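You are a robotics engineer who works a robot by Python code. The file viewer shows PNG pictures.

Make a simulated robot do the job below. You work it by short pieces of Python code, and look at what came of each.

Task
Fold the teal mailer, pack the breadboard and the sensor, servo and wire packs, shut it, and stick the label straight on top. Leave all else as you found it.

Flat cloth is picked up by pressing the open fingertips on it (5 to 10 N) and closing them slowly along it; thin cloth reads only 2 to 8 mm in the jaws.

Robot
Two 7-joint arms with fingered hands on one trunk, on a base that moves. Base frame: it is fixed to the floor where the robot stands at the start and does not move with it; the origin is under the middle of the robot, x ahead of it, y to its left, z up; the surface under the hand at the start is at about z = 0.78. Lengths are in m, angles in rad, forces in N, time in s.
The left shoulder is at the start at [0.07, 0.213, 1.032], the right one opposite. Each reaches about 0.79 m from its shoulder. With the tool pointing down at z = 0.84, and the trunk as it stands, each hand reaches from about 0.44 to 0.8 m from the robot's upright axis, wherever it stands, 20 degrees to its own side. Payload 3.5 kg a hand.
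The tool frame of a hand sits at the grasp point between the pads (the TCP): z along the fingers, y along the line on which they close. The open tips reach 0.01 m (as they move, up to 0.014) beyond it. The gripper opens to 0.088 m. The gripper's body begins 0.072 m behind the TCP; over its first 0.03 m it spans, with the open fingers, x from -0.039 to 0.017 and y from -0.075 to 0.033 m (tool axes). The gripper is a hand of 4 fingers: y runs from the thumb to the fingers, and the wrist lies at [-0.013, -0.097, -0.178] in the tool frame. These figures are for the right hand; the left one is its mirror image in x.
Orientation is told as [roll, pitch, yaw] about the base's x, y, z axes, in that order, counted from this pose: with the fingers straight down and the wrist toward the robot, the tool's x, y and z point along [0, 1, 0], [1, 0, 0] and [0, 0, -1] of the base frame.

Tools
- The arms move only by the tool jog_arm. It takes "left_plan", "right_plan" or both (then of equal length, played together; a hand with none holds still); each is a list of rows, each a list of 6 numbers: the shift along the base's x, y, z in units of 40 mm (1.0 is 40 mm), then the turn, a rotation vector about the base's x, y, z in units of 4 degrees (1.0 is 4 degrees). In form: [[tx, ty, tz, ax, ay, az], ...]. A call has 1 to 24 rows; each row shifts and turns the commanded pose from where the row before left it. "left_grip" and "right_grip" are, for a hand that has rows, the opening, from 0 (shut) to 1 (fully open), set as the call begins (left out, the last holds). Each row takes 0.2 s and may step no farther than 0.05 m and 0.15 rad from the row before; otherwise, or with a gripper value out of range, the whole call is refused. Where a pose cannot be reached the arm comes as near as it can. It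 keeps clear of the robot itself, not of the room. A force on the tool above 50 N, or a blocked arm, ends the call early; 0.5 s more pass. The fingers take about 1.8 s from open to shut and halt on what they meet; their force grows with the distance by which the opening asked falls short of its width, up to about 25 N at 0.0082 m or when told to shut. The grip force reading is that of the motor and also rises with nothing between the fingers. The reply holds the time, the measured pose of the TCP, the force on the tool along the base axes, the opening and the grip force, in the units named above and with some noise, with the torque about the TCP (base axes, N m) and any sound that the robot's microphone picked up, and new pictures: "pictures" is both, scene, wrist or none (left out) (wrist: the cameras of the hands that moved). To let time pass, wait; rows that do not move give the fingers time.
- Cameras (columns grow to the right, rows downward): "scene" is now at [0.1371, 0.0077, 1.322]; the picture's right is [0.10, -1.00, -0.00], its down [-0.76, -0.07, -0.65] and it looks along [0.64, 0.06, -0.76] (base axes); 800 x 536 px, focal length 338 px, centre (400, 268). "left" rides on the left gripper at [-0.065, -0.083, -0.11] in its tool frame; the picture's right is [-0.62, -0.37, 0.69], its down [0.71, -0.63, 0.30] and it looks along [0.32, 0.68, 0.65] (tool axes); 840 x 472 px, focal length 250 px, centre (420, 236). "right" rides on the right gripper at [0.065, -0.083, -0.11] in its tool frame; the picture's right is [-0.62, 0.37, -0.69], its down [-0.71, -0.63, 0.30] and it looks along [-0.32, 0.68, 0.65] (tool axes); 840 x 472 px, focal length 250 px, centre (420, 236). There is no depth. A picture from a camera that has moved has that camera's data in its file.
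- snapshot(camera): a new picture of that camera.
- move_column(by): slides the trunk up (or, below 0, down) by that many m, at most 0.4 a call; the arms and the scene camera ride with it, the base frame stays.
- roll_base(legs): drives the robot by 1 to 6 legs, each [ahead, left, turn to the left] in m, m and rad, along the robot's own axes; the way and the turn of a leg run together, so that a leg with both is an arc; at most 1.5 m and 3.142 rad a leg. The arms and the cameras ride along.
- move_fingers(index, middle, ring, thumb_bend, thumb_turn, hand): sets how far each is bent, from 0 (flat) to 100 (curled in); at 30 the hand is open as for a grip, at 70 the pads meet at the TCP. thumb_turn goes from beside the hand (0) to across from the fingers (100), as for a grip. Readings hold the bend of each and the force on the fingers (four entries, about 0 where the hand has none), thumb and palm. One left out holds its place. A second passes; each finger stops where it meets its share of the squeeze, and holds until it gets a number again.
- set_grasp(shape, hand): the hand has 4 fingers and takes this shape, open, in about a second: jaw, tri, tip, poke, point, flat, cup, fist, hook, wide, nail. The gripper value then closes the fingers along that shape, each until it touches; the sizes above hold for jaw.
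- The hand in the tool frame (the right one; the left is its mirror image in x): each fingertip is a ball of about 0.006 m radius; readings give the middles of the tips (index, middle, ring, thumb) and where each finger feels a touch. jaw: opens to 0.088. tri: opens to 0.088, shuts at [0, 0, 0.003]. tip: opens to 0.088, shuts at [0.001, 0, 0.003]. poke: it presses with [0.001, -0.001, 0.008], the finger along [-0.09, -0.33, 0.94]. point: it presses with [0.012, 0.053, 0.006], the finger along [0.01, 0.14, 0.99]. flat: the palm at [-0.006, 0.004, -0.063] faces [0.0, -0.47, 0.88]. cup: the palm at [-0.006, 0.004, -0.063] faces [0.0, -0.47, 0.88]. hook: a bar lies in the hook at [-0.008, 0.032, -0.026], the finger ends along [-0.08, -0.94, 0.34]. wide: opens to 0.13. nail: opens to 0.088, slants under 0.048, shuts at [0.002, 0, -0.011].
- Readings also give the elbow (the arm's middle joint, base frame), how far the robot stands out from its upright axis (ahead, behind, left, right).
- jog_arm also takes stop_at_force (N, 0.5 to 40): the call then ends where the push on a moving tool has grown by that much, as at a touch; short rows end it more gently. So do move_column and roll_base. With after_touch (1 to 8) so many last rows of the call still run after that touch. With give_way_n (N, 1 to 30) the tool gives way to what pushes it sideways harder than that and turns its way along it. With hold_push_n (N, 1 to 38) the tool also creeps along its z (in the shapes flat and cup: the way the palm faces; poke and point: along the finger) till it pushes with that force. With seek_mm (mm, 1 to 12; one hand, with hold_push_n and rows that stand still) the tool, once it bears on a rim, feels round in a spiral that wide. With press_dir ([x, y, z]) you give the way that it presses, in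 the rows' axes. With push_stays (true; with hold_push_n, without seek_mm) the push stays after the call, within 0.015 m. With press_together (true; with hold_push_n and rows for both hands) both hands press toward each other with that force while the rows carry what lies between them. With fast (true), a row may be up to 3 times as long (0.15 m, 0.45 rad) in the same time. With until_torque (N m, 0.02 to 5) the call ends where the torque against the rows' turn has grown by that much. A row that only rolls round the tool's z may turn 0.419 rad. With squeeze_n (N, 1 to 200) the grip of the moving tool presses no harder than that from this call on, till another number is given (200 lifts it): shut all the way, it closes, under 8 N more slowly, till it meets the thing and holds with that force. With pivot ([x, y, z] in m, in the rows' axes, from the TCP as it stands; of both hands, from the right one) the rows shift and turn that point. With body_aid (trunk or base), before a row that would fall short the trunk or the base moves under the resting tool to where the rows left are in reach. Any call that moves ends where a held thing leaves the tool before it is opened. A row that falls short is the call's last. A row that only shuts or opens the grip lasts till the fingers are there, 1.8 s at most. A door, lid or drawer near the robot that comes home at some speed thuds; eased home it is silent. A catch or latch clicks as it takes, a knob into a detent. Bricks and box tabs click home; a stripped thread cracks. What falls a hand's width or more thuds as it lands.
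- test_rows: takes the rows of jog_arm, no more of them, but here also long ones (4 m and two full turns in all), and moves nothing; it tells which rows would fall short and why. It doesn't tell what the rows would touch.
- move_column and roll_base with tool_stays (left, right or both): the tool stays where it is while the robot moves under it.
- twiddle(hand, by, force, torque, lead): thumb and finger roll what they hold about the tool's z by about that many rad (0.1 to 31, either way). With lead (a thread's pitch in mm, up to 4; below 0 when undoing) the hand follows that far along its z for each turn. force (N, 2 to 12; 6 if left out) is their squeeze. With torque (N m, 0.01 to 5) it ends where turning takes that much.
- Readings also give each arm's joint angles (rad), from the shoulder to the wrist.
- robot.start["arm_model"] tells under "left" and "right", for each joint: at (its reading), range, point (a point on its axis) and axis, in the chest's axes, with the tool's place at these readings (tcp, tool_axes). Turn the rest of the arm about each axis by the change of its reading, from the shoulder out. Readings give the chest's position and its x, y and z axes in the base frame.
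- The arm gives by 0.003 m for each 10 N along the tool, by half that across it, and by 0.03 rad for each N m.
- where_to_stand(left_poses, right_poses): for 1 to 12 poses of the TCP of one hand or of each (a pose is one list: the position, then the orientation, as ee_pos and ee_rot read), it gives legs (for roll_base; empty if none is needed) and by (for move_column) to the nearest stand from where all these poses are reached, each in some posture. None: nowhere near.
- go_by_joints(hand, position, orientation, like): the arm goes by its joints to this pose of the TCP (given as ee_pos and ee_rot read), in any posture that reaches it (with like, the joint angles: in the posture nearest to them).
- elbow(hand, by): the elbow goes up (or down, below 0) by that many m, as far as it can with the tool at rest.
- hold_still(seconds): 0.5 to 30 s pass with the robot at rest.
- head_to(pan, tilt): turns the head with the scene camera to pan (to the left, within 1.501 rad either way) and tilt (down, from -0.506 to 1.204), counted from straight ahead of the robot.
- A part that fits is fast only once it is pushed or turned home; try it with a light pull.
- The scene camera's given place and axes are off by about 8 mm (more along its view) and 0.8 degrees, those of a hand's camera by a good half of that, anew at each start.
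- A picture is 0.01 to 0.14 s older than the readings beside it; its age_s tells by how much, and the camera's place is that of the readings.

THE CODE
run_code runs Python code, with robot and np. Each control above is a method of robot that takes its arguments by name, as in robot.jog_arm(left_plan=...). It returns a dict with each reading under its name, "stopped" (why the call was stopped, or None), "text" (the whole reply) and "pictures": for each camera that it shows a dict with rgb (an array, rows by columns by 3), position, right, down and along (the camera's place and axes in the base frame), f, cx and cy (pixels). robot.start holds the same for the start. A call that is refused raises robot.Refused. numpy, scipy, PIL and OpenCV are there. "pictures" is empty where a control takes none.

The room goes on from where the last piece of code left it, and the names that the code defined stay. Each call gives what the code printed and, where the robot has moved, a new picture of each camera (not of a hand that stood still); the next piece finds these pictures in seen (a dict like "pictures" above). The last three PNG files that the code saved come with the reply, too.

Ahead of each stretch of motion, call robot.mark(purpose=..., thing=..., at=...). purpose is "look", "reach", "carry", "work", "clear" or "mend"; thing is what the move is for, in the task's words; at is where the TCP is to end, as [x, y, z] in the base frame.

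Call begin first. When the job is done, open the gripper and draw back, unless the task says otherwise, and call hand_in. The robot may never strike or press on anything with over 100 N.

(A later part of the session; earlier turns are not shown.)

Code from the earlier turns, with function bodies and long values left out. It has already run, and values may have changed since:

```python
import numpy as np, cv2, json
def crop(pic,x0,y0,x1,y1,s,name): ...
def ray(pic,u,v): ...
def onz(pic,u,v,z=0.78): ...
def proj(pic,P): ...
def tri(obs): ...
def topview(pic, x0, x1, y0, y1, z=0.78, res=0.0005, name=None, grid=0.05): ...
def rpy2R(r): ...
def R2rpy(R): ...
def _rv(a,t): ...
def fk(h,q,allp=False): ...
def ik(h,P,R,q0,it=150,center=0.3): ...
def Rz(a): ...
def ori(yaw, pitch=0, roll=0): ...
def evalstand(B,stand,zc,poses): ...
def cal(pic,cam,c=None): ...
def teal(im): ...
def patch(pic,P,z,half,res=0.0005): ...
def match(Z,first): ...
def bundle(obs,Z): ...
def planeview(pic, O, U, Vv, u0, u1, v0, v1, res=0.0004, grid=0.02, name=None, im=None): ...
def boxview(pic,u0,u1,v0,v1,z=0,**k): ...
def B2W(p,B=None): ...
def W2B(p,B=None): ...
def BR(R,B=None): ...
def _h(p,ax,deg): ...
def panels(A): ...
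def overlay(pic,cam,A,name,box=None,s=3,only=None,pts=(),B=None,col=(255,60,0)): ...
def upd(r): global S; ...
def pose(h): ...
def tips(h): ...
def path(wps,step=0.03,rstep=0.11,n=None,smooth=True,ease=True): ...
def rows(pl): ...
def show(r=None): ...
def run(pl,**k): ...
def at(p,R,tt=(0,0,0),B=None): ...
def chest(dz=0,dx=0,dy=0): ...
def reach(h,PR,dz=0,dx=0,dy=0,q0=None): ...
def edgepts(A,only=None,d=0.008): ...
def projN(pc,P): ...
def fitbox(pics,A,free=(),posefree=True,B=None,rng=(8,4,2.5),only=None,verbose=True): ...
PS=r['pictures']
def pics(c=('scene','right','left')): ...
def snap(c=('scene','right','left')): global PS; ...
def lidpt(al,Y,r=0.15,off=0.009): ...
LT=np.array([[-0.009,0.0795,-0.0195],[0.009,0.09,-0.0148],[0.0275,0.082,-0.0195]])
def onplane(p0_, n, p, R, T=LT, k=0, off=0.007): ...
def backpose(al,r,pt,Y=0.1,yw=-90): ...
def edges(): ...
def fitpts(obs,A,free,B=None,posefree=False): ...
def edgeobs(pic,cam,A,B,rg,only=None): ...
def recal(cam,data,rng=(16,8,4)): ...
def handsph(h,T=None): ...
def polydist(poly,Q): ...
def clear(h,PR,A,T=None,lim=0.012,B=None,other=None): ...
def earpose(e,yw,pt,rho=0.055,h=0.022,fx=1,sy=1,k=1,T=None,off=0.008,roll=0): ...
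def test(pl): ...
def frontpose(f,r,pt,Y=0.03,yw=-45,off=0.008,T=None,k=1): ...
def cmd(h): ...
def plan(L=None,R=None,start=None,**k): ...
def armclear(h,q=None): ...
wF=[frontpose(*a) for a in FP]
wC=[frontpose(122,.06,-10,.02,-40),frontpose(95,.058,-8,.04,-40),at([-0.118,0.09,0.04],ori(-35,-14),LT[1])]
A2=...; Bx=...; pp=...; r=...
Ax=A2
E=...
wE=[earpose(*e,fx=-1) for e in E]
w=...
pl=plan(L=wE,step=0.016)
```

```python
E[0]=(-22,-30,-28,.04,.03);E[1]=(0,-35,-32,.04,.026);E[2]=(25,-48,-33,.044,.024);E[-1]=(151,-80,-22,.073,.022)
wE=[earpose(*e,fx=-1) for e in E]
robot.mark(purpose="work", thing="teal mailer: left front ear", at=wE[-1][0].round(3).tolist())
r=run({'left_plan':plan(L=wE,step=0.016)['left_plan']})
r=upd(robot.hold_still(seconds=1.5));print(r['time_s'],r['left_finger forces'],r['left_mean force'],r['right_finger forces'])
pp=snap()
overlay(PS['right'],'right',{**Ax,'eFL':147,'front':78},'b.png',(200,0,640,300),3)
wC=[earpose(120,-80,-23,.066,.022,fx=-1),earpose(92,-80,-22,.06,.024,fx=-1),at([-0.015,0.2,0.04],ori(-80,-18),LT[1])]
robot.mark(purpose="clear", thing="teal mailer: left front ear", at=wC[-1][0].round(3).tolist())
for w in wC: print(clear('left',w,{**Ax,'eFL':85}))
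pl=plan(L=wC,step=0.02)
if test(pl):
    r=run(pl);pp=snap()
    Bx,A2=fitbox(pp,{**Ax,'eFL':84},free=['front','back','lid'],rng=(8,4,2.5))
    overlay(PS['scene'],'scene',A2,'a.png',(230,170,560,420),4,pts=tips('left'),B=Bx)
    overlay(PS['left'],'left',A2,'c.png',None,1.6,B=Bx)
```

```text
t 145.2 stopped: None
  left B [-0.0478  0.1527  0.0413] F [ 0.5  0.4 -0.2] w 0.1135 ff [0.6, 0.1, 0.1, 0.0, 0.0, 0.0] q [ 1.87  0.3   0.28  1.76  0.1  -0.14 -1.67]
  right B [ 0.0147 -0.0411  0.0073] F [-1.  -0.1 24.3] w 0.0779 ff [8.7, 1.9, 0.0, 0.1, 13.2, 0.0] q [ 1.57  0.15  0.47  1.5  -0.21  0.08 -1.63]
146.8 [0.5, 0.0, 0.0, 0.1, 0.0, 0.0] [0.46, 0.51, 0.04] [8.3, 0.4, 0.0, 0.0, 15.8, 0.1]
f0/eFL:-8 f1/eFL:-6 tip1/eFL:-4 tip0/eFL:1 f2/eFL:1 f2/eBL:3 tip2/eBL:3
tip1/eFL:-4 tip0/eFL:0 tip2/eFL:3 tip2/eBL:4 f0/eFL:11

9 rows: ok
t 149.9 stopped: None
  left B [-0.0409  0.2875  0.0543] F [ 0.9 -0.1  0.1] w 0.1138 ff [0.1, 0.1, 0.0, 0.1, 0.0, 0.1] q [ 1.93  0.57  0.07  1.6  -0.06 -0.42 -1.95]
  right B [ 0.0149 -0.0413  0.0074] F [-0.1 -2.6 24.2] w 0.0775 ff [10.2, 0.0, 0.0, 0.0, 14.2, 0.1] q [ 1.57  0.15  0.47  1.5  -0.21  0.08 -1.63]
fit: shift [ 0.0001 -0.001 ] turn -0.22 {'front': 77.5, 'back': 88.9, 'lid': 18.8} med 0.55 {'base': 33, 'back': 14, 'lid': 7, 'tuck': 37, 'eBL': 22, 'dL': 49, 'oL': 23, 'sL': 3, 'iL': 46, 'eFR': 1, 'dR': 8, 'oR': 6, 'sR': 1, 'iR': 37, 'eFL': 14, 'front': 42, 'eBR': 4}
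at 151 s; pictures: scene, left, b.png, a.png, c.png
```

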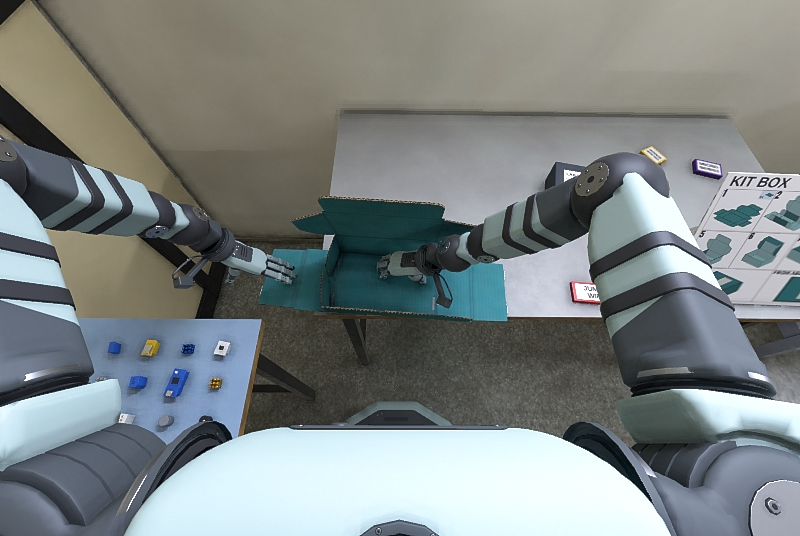

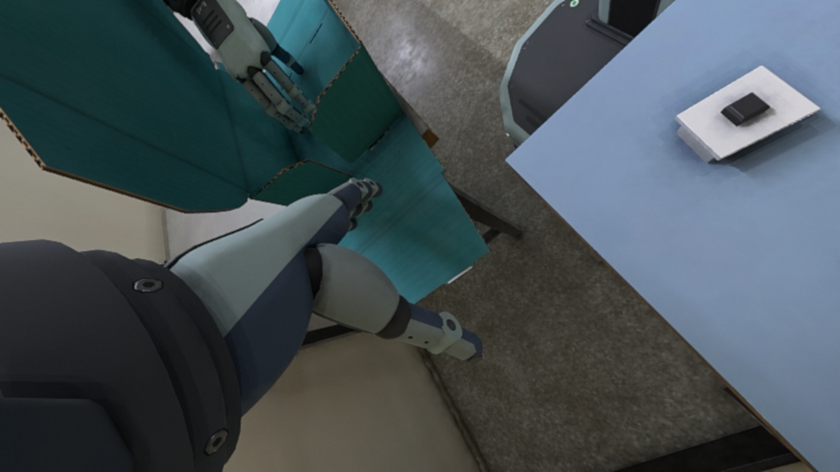

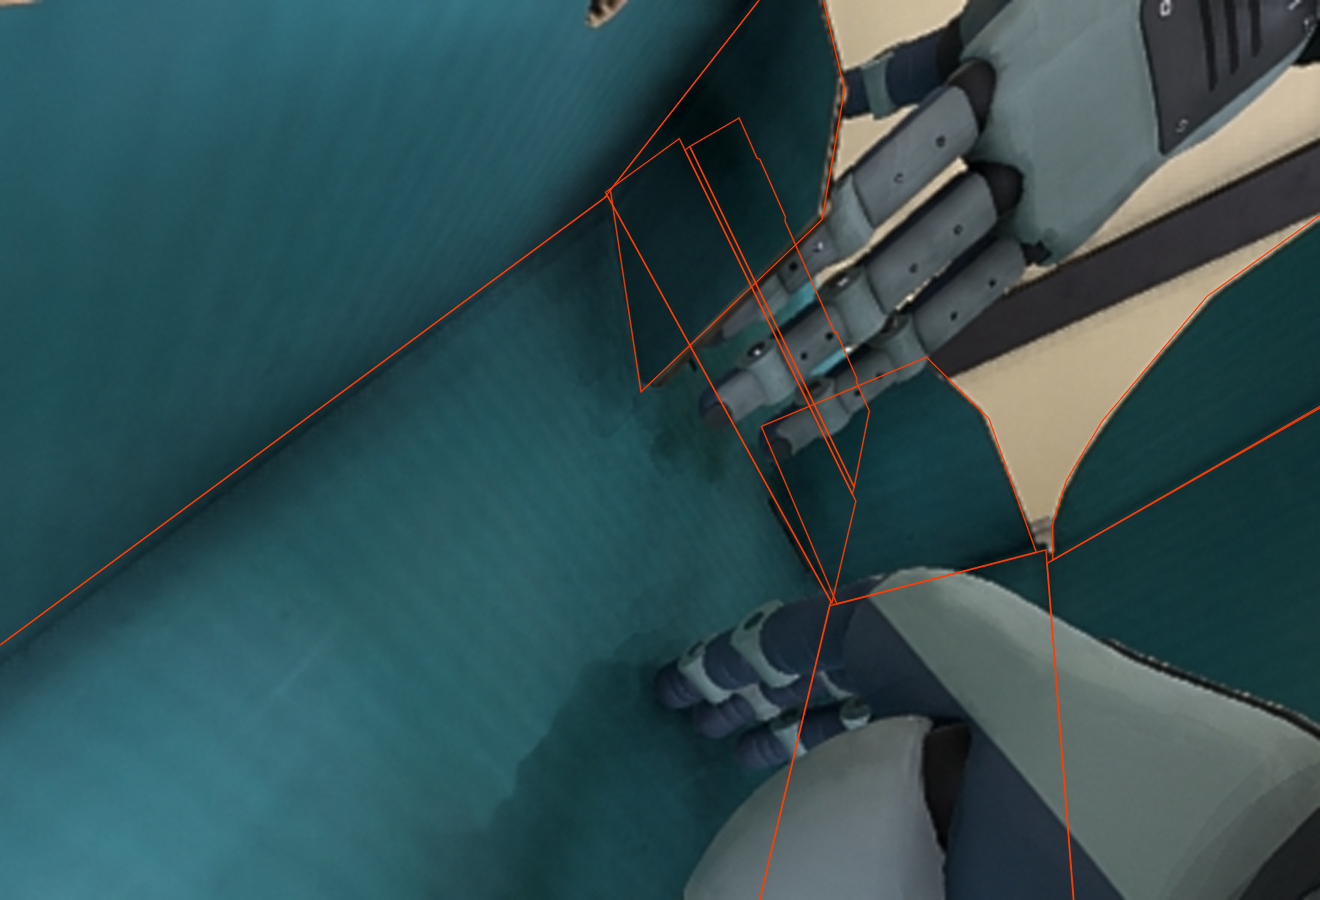

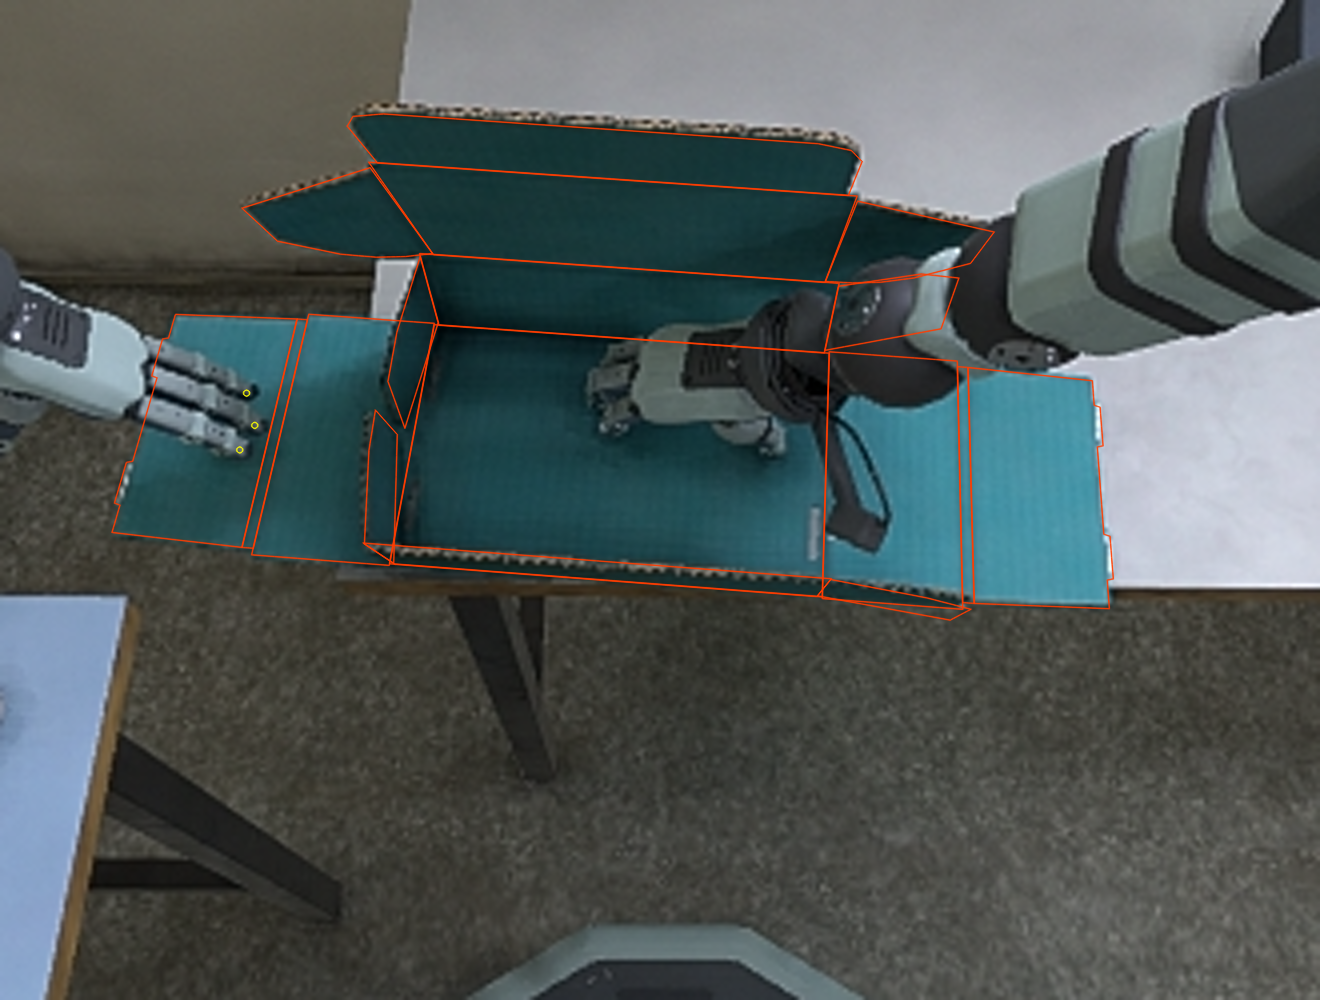

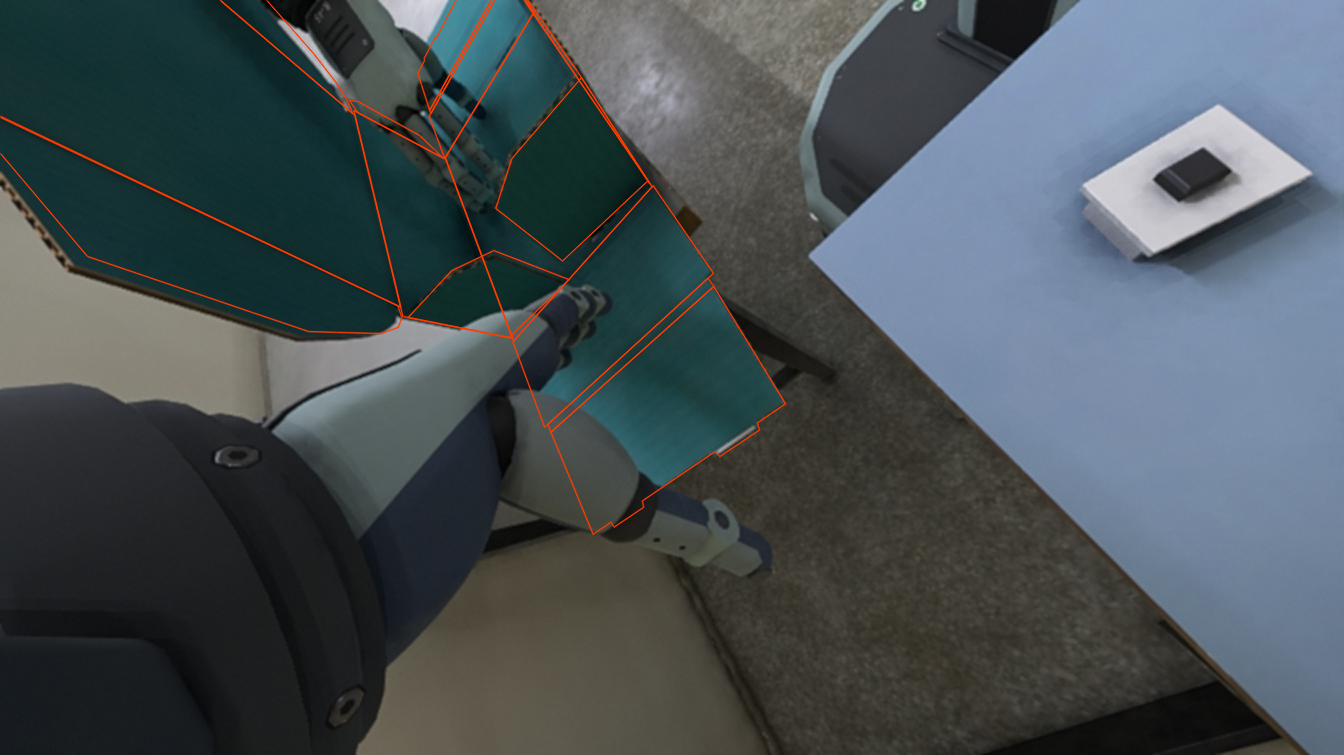

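```python
BOX=Bx;Ax={**A2,'eFL':83,'eBL':83,'eFR':-2}
P,R=pose('right');tp=tips('right');piv=(tp[0]+tp[3])/2
print(W2B(tp),np.degrees(R2rpy(Rz(-BOX['th'])@R)))
def rolled(deg):
    ax=tp[0]-tp[3];ax[2]=0;ax/=np.linalg.norm(ax);Q=_rv(ax,np.radians(deg));return piv+Q@(P-piv),Q@R
for deg in [0,12,18,24]:
    for b,l in [(88,19),(80,17),(75,15)]:
        print(deg,b,clear('right',rolled(deg),{**Ax,'back':b,'lid':l},lim=0.008))
def polyclear(A,a,b):
    Pn=panels(A)[0];q=Pn[a];pts=np.vstack([np.linspace(q[i],q[(i+1)%len(q)],12) for i in range(len(q))]);return polydist(Pn[b],pts).min()
for b,l in [(88,19),(80,17),(77,16),(75,15)]:
    print(b,[round(1000*min(polyclear({**Ax,'back':b,'lid':l,'oL':o,'sL':s,'iL':s},'iL',n) for n in ['dL','lid'])) for o,s in [(50,8),(60,8),(70,8),(80,8),(90,10),(92,25),(90,45)]])
```

```text
[[ 0.0156  0.005   0.0062]
 [ 0.0299  0.0085  0.0073]
 [ 0.043   0.0082  0.0126]
 [ 0.0102 -0.0919  0.0058]] [-9.11   -1.8908 84.2087]
0 88 tip3/base:0 tip0/base:0 tip1/base:1 tip2/base:7
0 80 tip3/base:0 tip0/base:0 tip1/base:1 tip2/base:7
0 75 tip3/base:0 tip0/base:0 tip1/base:1 tip2/base:7
12 88 cuff/dR:-18 cuff/lid:-6 tip1/base:-2 tip3/base:0 tip0/base:0 tip2/base:1
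12 80 tip1/base:-2 tip3/base:0 tip0/base:0 tip2/base:1
12 75 tip1/base:-2 tip3/base:0 tip0/base:0 tip2/base:1
18 88 cuff/dR:-35 cuff/lid:-17 tip1/base:-3 tip2/base:-2 tip3/base:0 tip0/base:0 palm/lid:7
18 80 cuff/dR:-6 tip1/base:-3 tip2/base:-2 tip3/base:0 tip0/base:0 cuff/lid:5
18 75 tip1/base:-3 tip2/base:-2 tip3/base:0 tip0/base:0
24 88 cuff/dR:-36 cuff/lid:-28 tip2/base:-5 tip1/base:-5 palm/lid:-1 tip3/base:0 tip0/base:0
24 80 cuff/dR:-23 cuff/lid:-8 tip2/base:-5 tip1/base:-5 tip3/base:0 tip0/base:0
24 75 tip2/base:-5 tip1/base:-5 cuff/dR:-4 tip3/base:0 tip0/base:0 cuff/lid:6
88 [31, 5, 1, 1, 0, 0, 2]
80 [30, 4, 0, 5, 10, 13, 14]
77 [30, 4, 8, 13, 17, 18, 18]
75 [31, 10, 13, 17, 20, 21, 21]
at 151 s; pictures: none, as the robot has not moved
```

```python
def sidechain(o,s,sy=1):
    o=np.radians(o);s=np.radians(s);d=lambda a:np.array([0,sy*np.cos(a),np.sin(a)])
    H2=np.array([0,sy*.123,0])+.079*d(o)+.0065*d(o+s/2);psi=o+s
    return H2,d(psi),np.array([0,sy*np.sin(psi),-np.cos(psi)])
def sidepose(o,s,rho,yw,pt,X=0.0,off=0.008,T=None,k=1,sy=1,roll=0):
    H2,u,n=sidechain(o,s,sy)
    return onplane(H2,n,H2+u*rho+n*off+[X,0,0],ori(yw,pt,roll),LT if T is None else T,k,off)
def sideA(o,s,n='L',**k): return {**Ax,'o'+n:o,'s'+n:s/2,'i'+n:s/2,**k}
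wU=[at([0.02,0.29,0.035],ori(-70,-8),LT[1]),at([0.035,0.308,-0.005],ori(-65,2),LT[1]),at([0.035,0.295,-0.03],ori(-65,5),LT[1]),at([0.035,0.262,-0.03],ori(-65,6),LT[1])]
SP=[(10,10,.05,-66,8,.03,.013),(25,16,.048,-70,8,.025),(42,16,.048,-76,8,.018),(60,16,.048,-82,8,.01),(76,16,.048,-88,8,.002),(88,18,.05,-90,10,-.004)]
wS=[sidepose(*a) for a in SP]
for w in wU: print(clear('left',w,Ax,lim=0.02),reach('left',w)[0])
for a,w in zip(SP,wS): print(a[:2],W2B(w[0]+LT[1]@w[1].T),clear('left',w,sideA(*a[:2],back=77,lid=16),lim=0.015),reach('left',w)[0])
test(plan(L=wU+wS,step=0.02))
```

```text
1.10
tip1/iL:16 tip0/iL:18 cam/BLUE:19 0.56
cam/BLUE:2 tip0/iL:20 0.37
f0/iL:-3 tip0/iL:-2 cam/BLUE:-2 tip2/iL:5 f2/iL:6 f1/iL:8 tip1/iL:8 0.54
(10, 10) [0.03   0.2592 0.0184] tip0/iL:-4 f0/iL:0 tip2/iL:5 tip1/iL:5 f1/iL:7 f2/iL:10 cam/BLUE:17 0.86
(25, 16) [0.025  0.2415 0.0624] tip0/iL:1 tip1/iL:3 f0/iL:5 tip2/iL:8 f1/iL:12 f2/iL:14 1.05
(42, 16) [0.018  0.2181 0.0943] tip1/iL:4 tip0/iL:4 tip2/iL:10 1.09
(60, 16) [0.01   0.1843 0.1191] tip1/iL:4 tip0/iL:8 tip2/iL:11 1.05
(76, 16) [0.002  0.1491 0.1314] tip1/iL:4 tip2/iL:11 tip0/iL:12 1.03
(88, 18) [-0.004   0.1189  0.1357] tip1/iL:4 tip2/iL:11 tip0/iL:13 1.03
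24 rows: ok
at 153 s; pictures: scene
```

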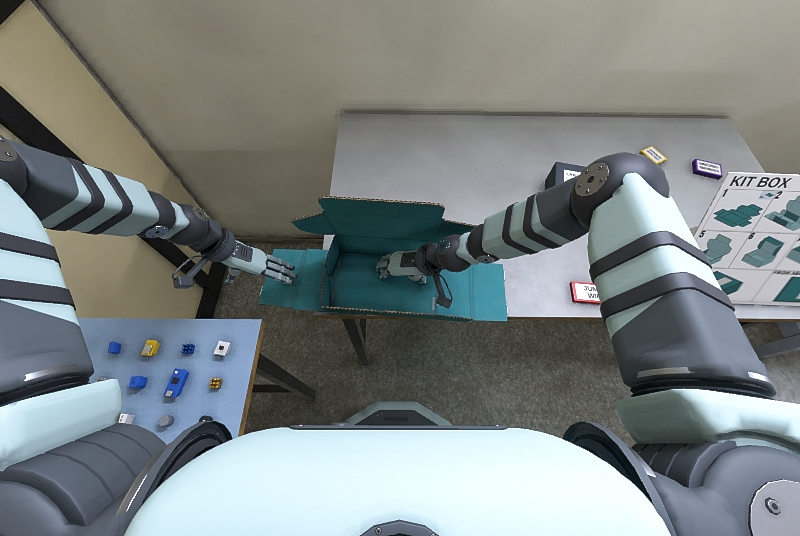

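```python
g=rolled(22);g=(g[0],_rv(Rz(BOX['th'])@np.array([1.,0,0]),np.radians(1.5))@g[1])
robot.mark(purpose="work", thing="teal mailer: keep the lid back", at=g[0].round(3).tolist())
pr=rows(path([pose('right')]+[rolled(d) for d in (7,15)]+[g],n=7,smooth=False))
r=run({'right_plan':pr+[[0]*6]*2},hold_push_n=18,press_dir=[0,0,-1],push_stays=True)
pp=snap()
Bx,A2=fitbox(pp,{**Ax,'back':78,'lid':16},free=['back','lid','dL','front'],rng=(10,6,4,2.5))
print(W2B(tips('right'),Bx))
print([round(1000*min(polyclear({**A2,'oL':o,'sL':s,'iL':s},'iL',n) for n in ['dL','lid'])) for o,s in [(50,8),(60,8),(70,8),(80,8),(90,10),(92,25),(90,45)]])
overlay(PS['scene'],'scene',A2,'a.png',(230,140,560,390),4,B=Bx)
overlay(PS['left'],'left',A2,'c.png',None,1.6,B=Bx)
```

```text
t 155.1 stopped: None left_mean force: [0.3, -0.09, 0.45] right_mean force: [2.04, -3.86, 18.22]
  left B [-0.0417  0.2879  0.0541] F [-0.5 -0.3 -0.6] w 0.1138 ff [0.0, 0.0, 0.1, 0.1, 0.0, 0.0] q [ 1.93  0.57  0.07  1.61 -0.06 -0.41 -1.95]
  right B [ 0.0178 -0.042   0.0095] F [ 2.6 -4.  18.6] w 0.0774 ff [0.0, 10.9, 0.0, 0.1, 7.3, 0.1] q [ 1.47  0.16  0.54  1.17 -0.2  -0.48 -1.4 ]
fit: shift [-0.0002  0.0018] turn 0.02 {'back': 76.6, 'lid': 16.5, 'dL': 11.1, 'front': 77.7} med 0.7 {'base': 35, 'back': 14, 'lid': 7, 'tuck': 38, 'eBL': 26, 'dL': 51, 'oL': 22, 'sL': 3, 'iL': 47, 'eFR': 2, 'eBR': 10, 'dR': 5, 'oR': 15, 'sR': 1, 'iR': 37, 'front': 58, 'eFL': 25}
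[[ 0.0184  0.0043  0.01  ]
 [ 0.0316  0.0063  0.007 ]
 [ 0.0464  0.0046  0.0067]
 [ 0.0092 -0.0928  0.0075]]
[30, 7, 11, 15, 18, 19, 19]
at 156 s; pictures: scene, right, a.png, c.png
```

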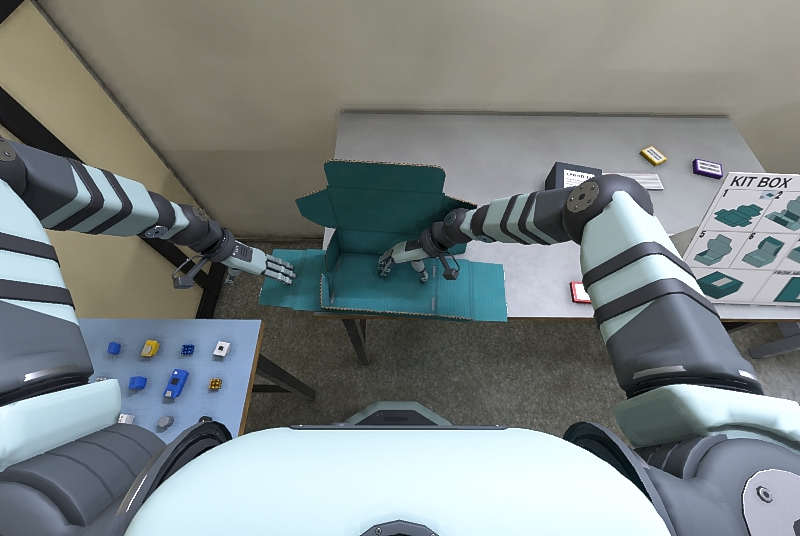

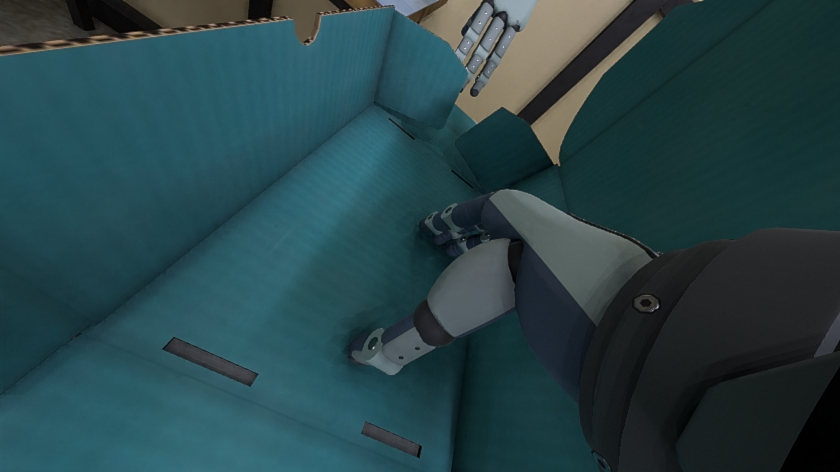

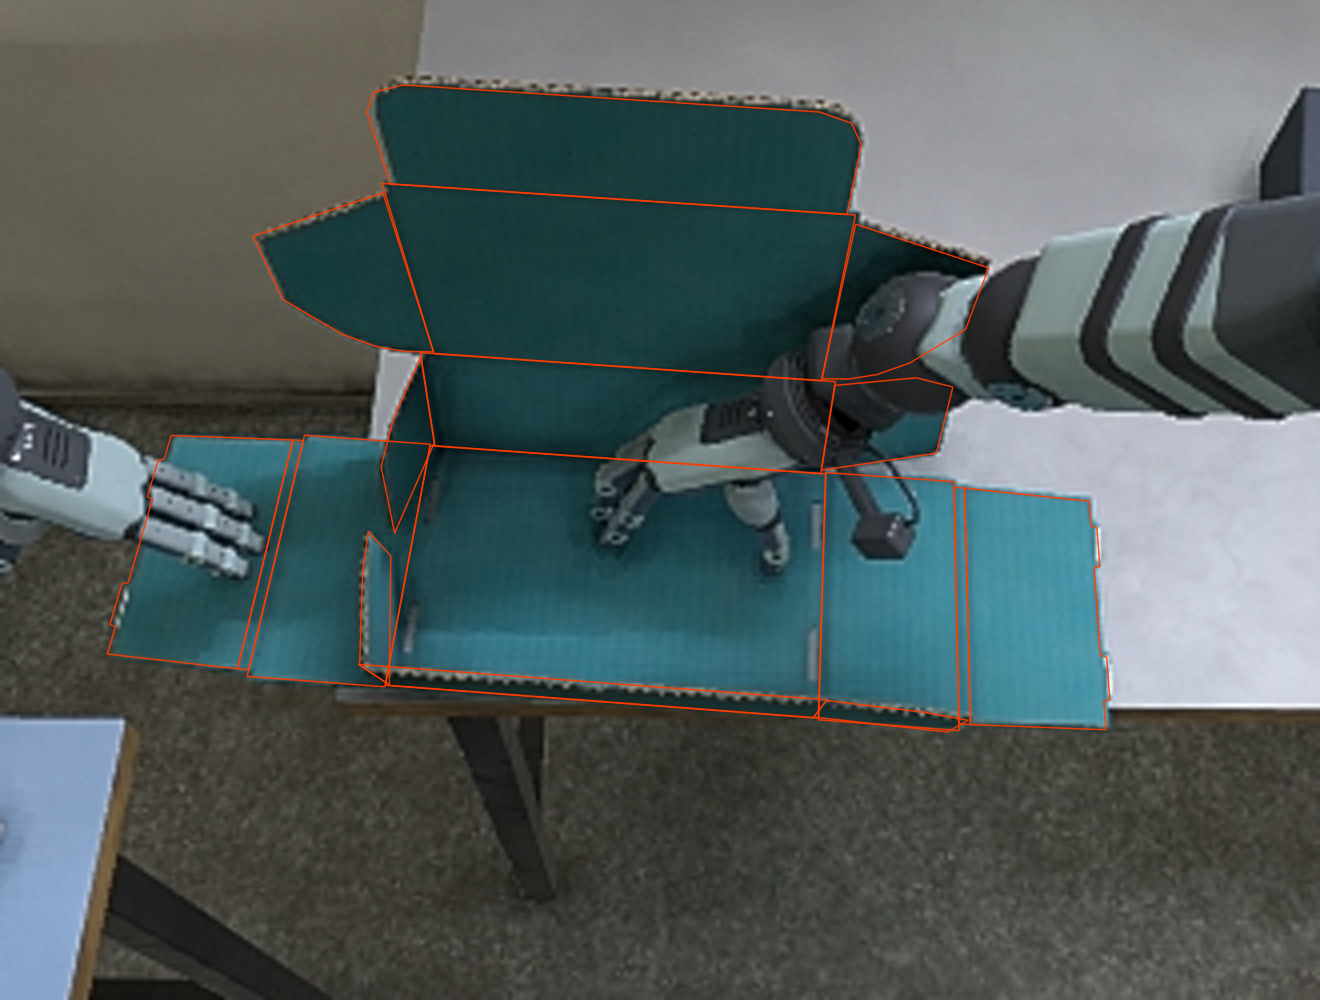

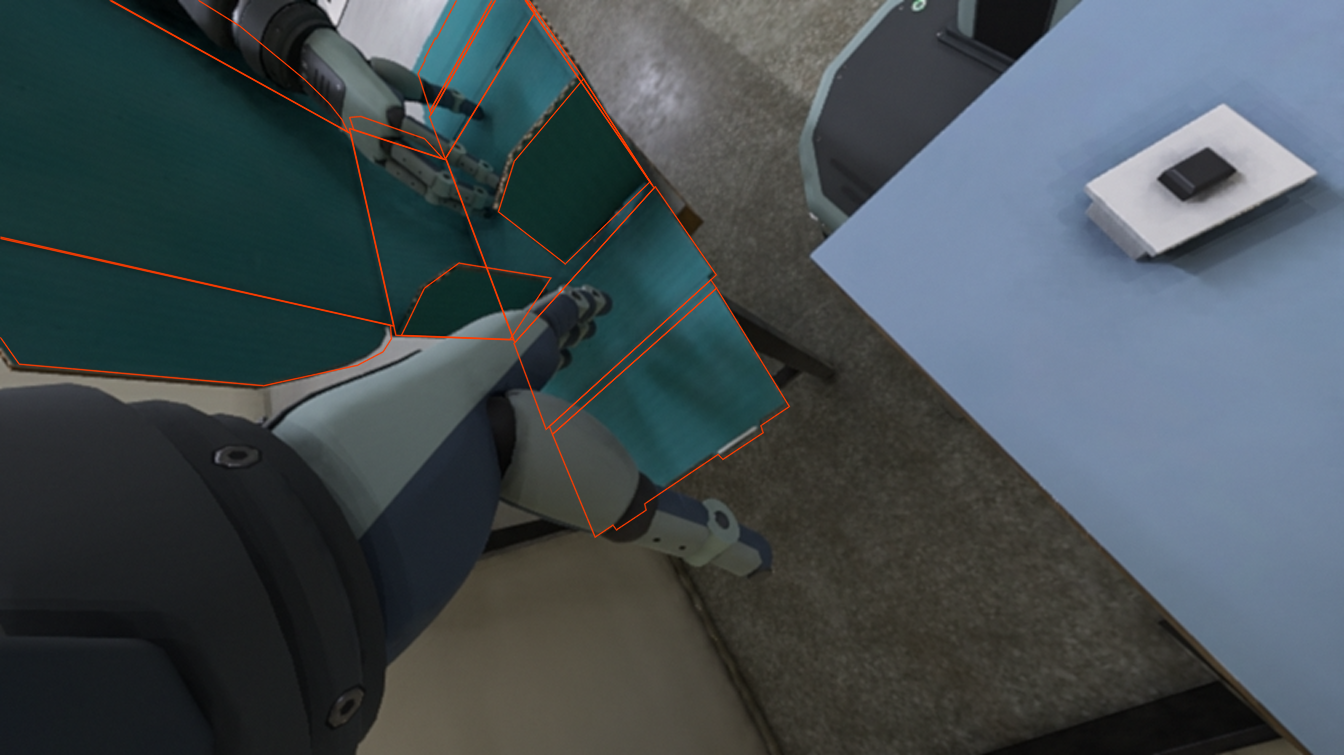

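```python
BOX=Bx;Ax=A2
wU=[at([0.025,0.29,0.035],ori(-70,-8),LT[1]),at([0.048,0.308,-0.005],ori(-67,2),LT[1]),at([0.048,0.295,-0.03],ori(-67,5),LT[1]),at([0.046,0.263,-0.03],ori(-67,6),LT[1])]
SP[0]=(10,10,.05,-68,8,.038,.013)
wS=[sidepose(*a) for a in SP]
pl=plan(L=wU+wS,step=0.0205)
if test(pl):
    robot.mark(purpose="work", thing="teal mailer: left side wall", at=wS[-1][0].round(3).tolist())
    r=run(pl)
    pp=snap()
    Bx,A2=fitbox(pp,sideA(88,18),free=['back','front'],rng=(8,4,2.5),only=['tuck','dL','dR','oR','iR','front','eFR','eBR','back','lid'])
    overlay(PS['scene'],'scene',A2,'a.png',(230,140,560,390),4,B=Bx)
    overlay(PS['right'],'right',A2,'b.png',(250,0,650,260),3.5,B=Bx)
    overlay(PS['left'],'left',A2,'c.png',None,1.6,B=Bx)
```

```text
24 rows: left hand would fall short: row 9, 10 (row 9: the arm is stretched; short by 0.01 m and 0.017 rad; another posture of the arm reaches the last pose; with body_aid the robot looks for a place from which the rows are in reach)
left fingertips at the last pose, as now bent (base frame): [[0.522, 0.515, 0.924], [0.54, 0.505, 0.92], [0.559, 0.509, 0.924], [0.543, 0.634, 0.879]]
at 158 s; pictures: scene
```

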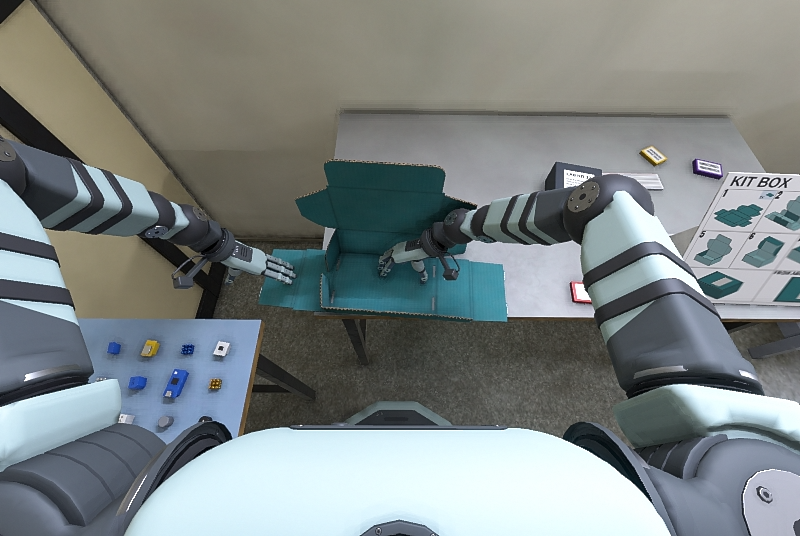

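```python
wU=[at([0.022,0.29,0.035],ori(-68,-10),LT[1]),at([0.04,0.306,-0.005],ori(-64,-3),LT[1]),at([0.04,0.294,-0.03],ori(-64,0),LT[1]),at([0.04,0.266,-0.031],ori(-65,4),LT[1])]
for w in wU: print(clear('left',w,Ax,lim=0.02),reach('left',w)[0])
pl=plan(L=wU+wS,step=0.0208)
if test(pl):
    robot.mark(purpose="work", thing="teal mailer: left side wall", at=wS[-1][0].round(3).tolist())
    r=run(pl)
    pp=snap()
    Bx,A2=fitbox(pp,sideA(88,18),free=['back','front'],rng=(8,4,2.5),only=['tuck','dL','dR','oR','iR','front','eFR','eBR','back','lid'])
    overlay(PS['scene'],'scene',A2,'a.png',(230,140,560,390),4,B=Bx)
    overlay(PS['right'],'right',A2,'b.png',(250,0,650,260),3.5,B=Bx)
    overlay(PS['left'],'left',A2,'c.png',None,1.6,B=Bx)
```

```text
1.12
tip1/iL:14 tip0/iL:14 0.75
cam/BLUE:9 tip0/iL:17 0.54
f0/iL:-1 tip0/iL:0 cam/BLUE:4 tip2/iL:7 f1/iL:8 tip1/iL:8 f2/iL:9 0.54
23 rows: ok
t 165.2 stopped: None
  left B [-0.0131  0.2055  0.1062] F [0.8 0.9 0.8] w 0.1138 ff [0.1, 0.7, 0.1, 0.0, 0.1, 0.0] q [ 1.83  0.7   0.26  1.44 -0.35 -0.81 -1.96]
  right B [ 0.0179 -0.0423  0.0096] F [ 2.4 -1.3 17.7] w 0.0769 ff [0.0, 9.2, 0.0, 0.1, 8.3, 0.0] q [ 1.46  0.15  0.54  1.16 -0.2  -0.47 -1.4 ]
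fit: shift [0.0004 0.    ] turn 0.23 {'back': 76.5, 'front': 77.6} med 0.55 {'front': 40, 'back': 7, 'lid': 7, 'tuck': 50, 'dL': 30, 'eFR': 8, 'eBR': 6, 'dR': 10, 'oR': 11, 'iR': 42}
at 166 s; pictures: scene, left, a.png, b.png, c.png
```

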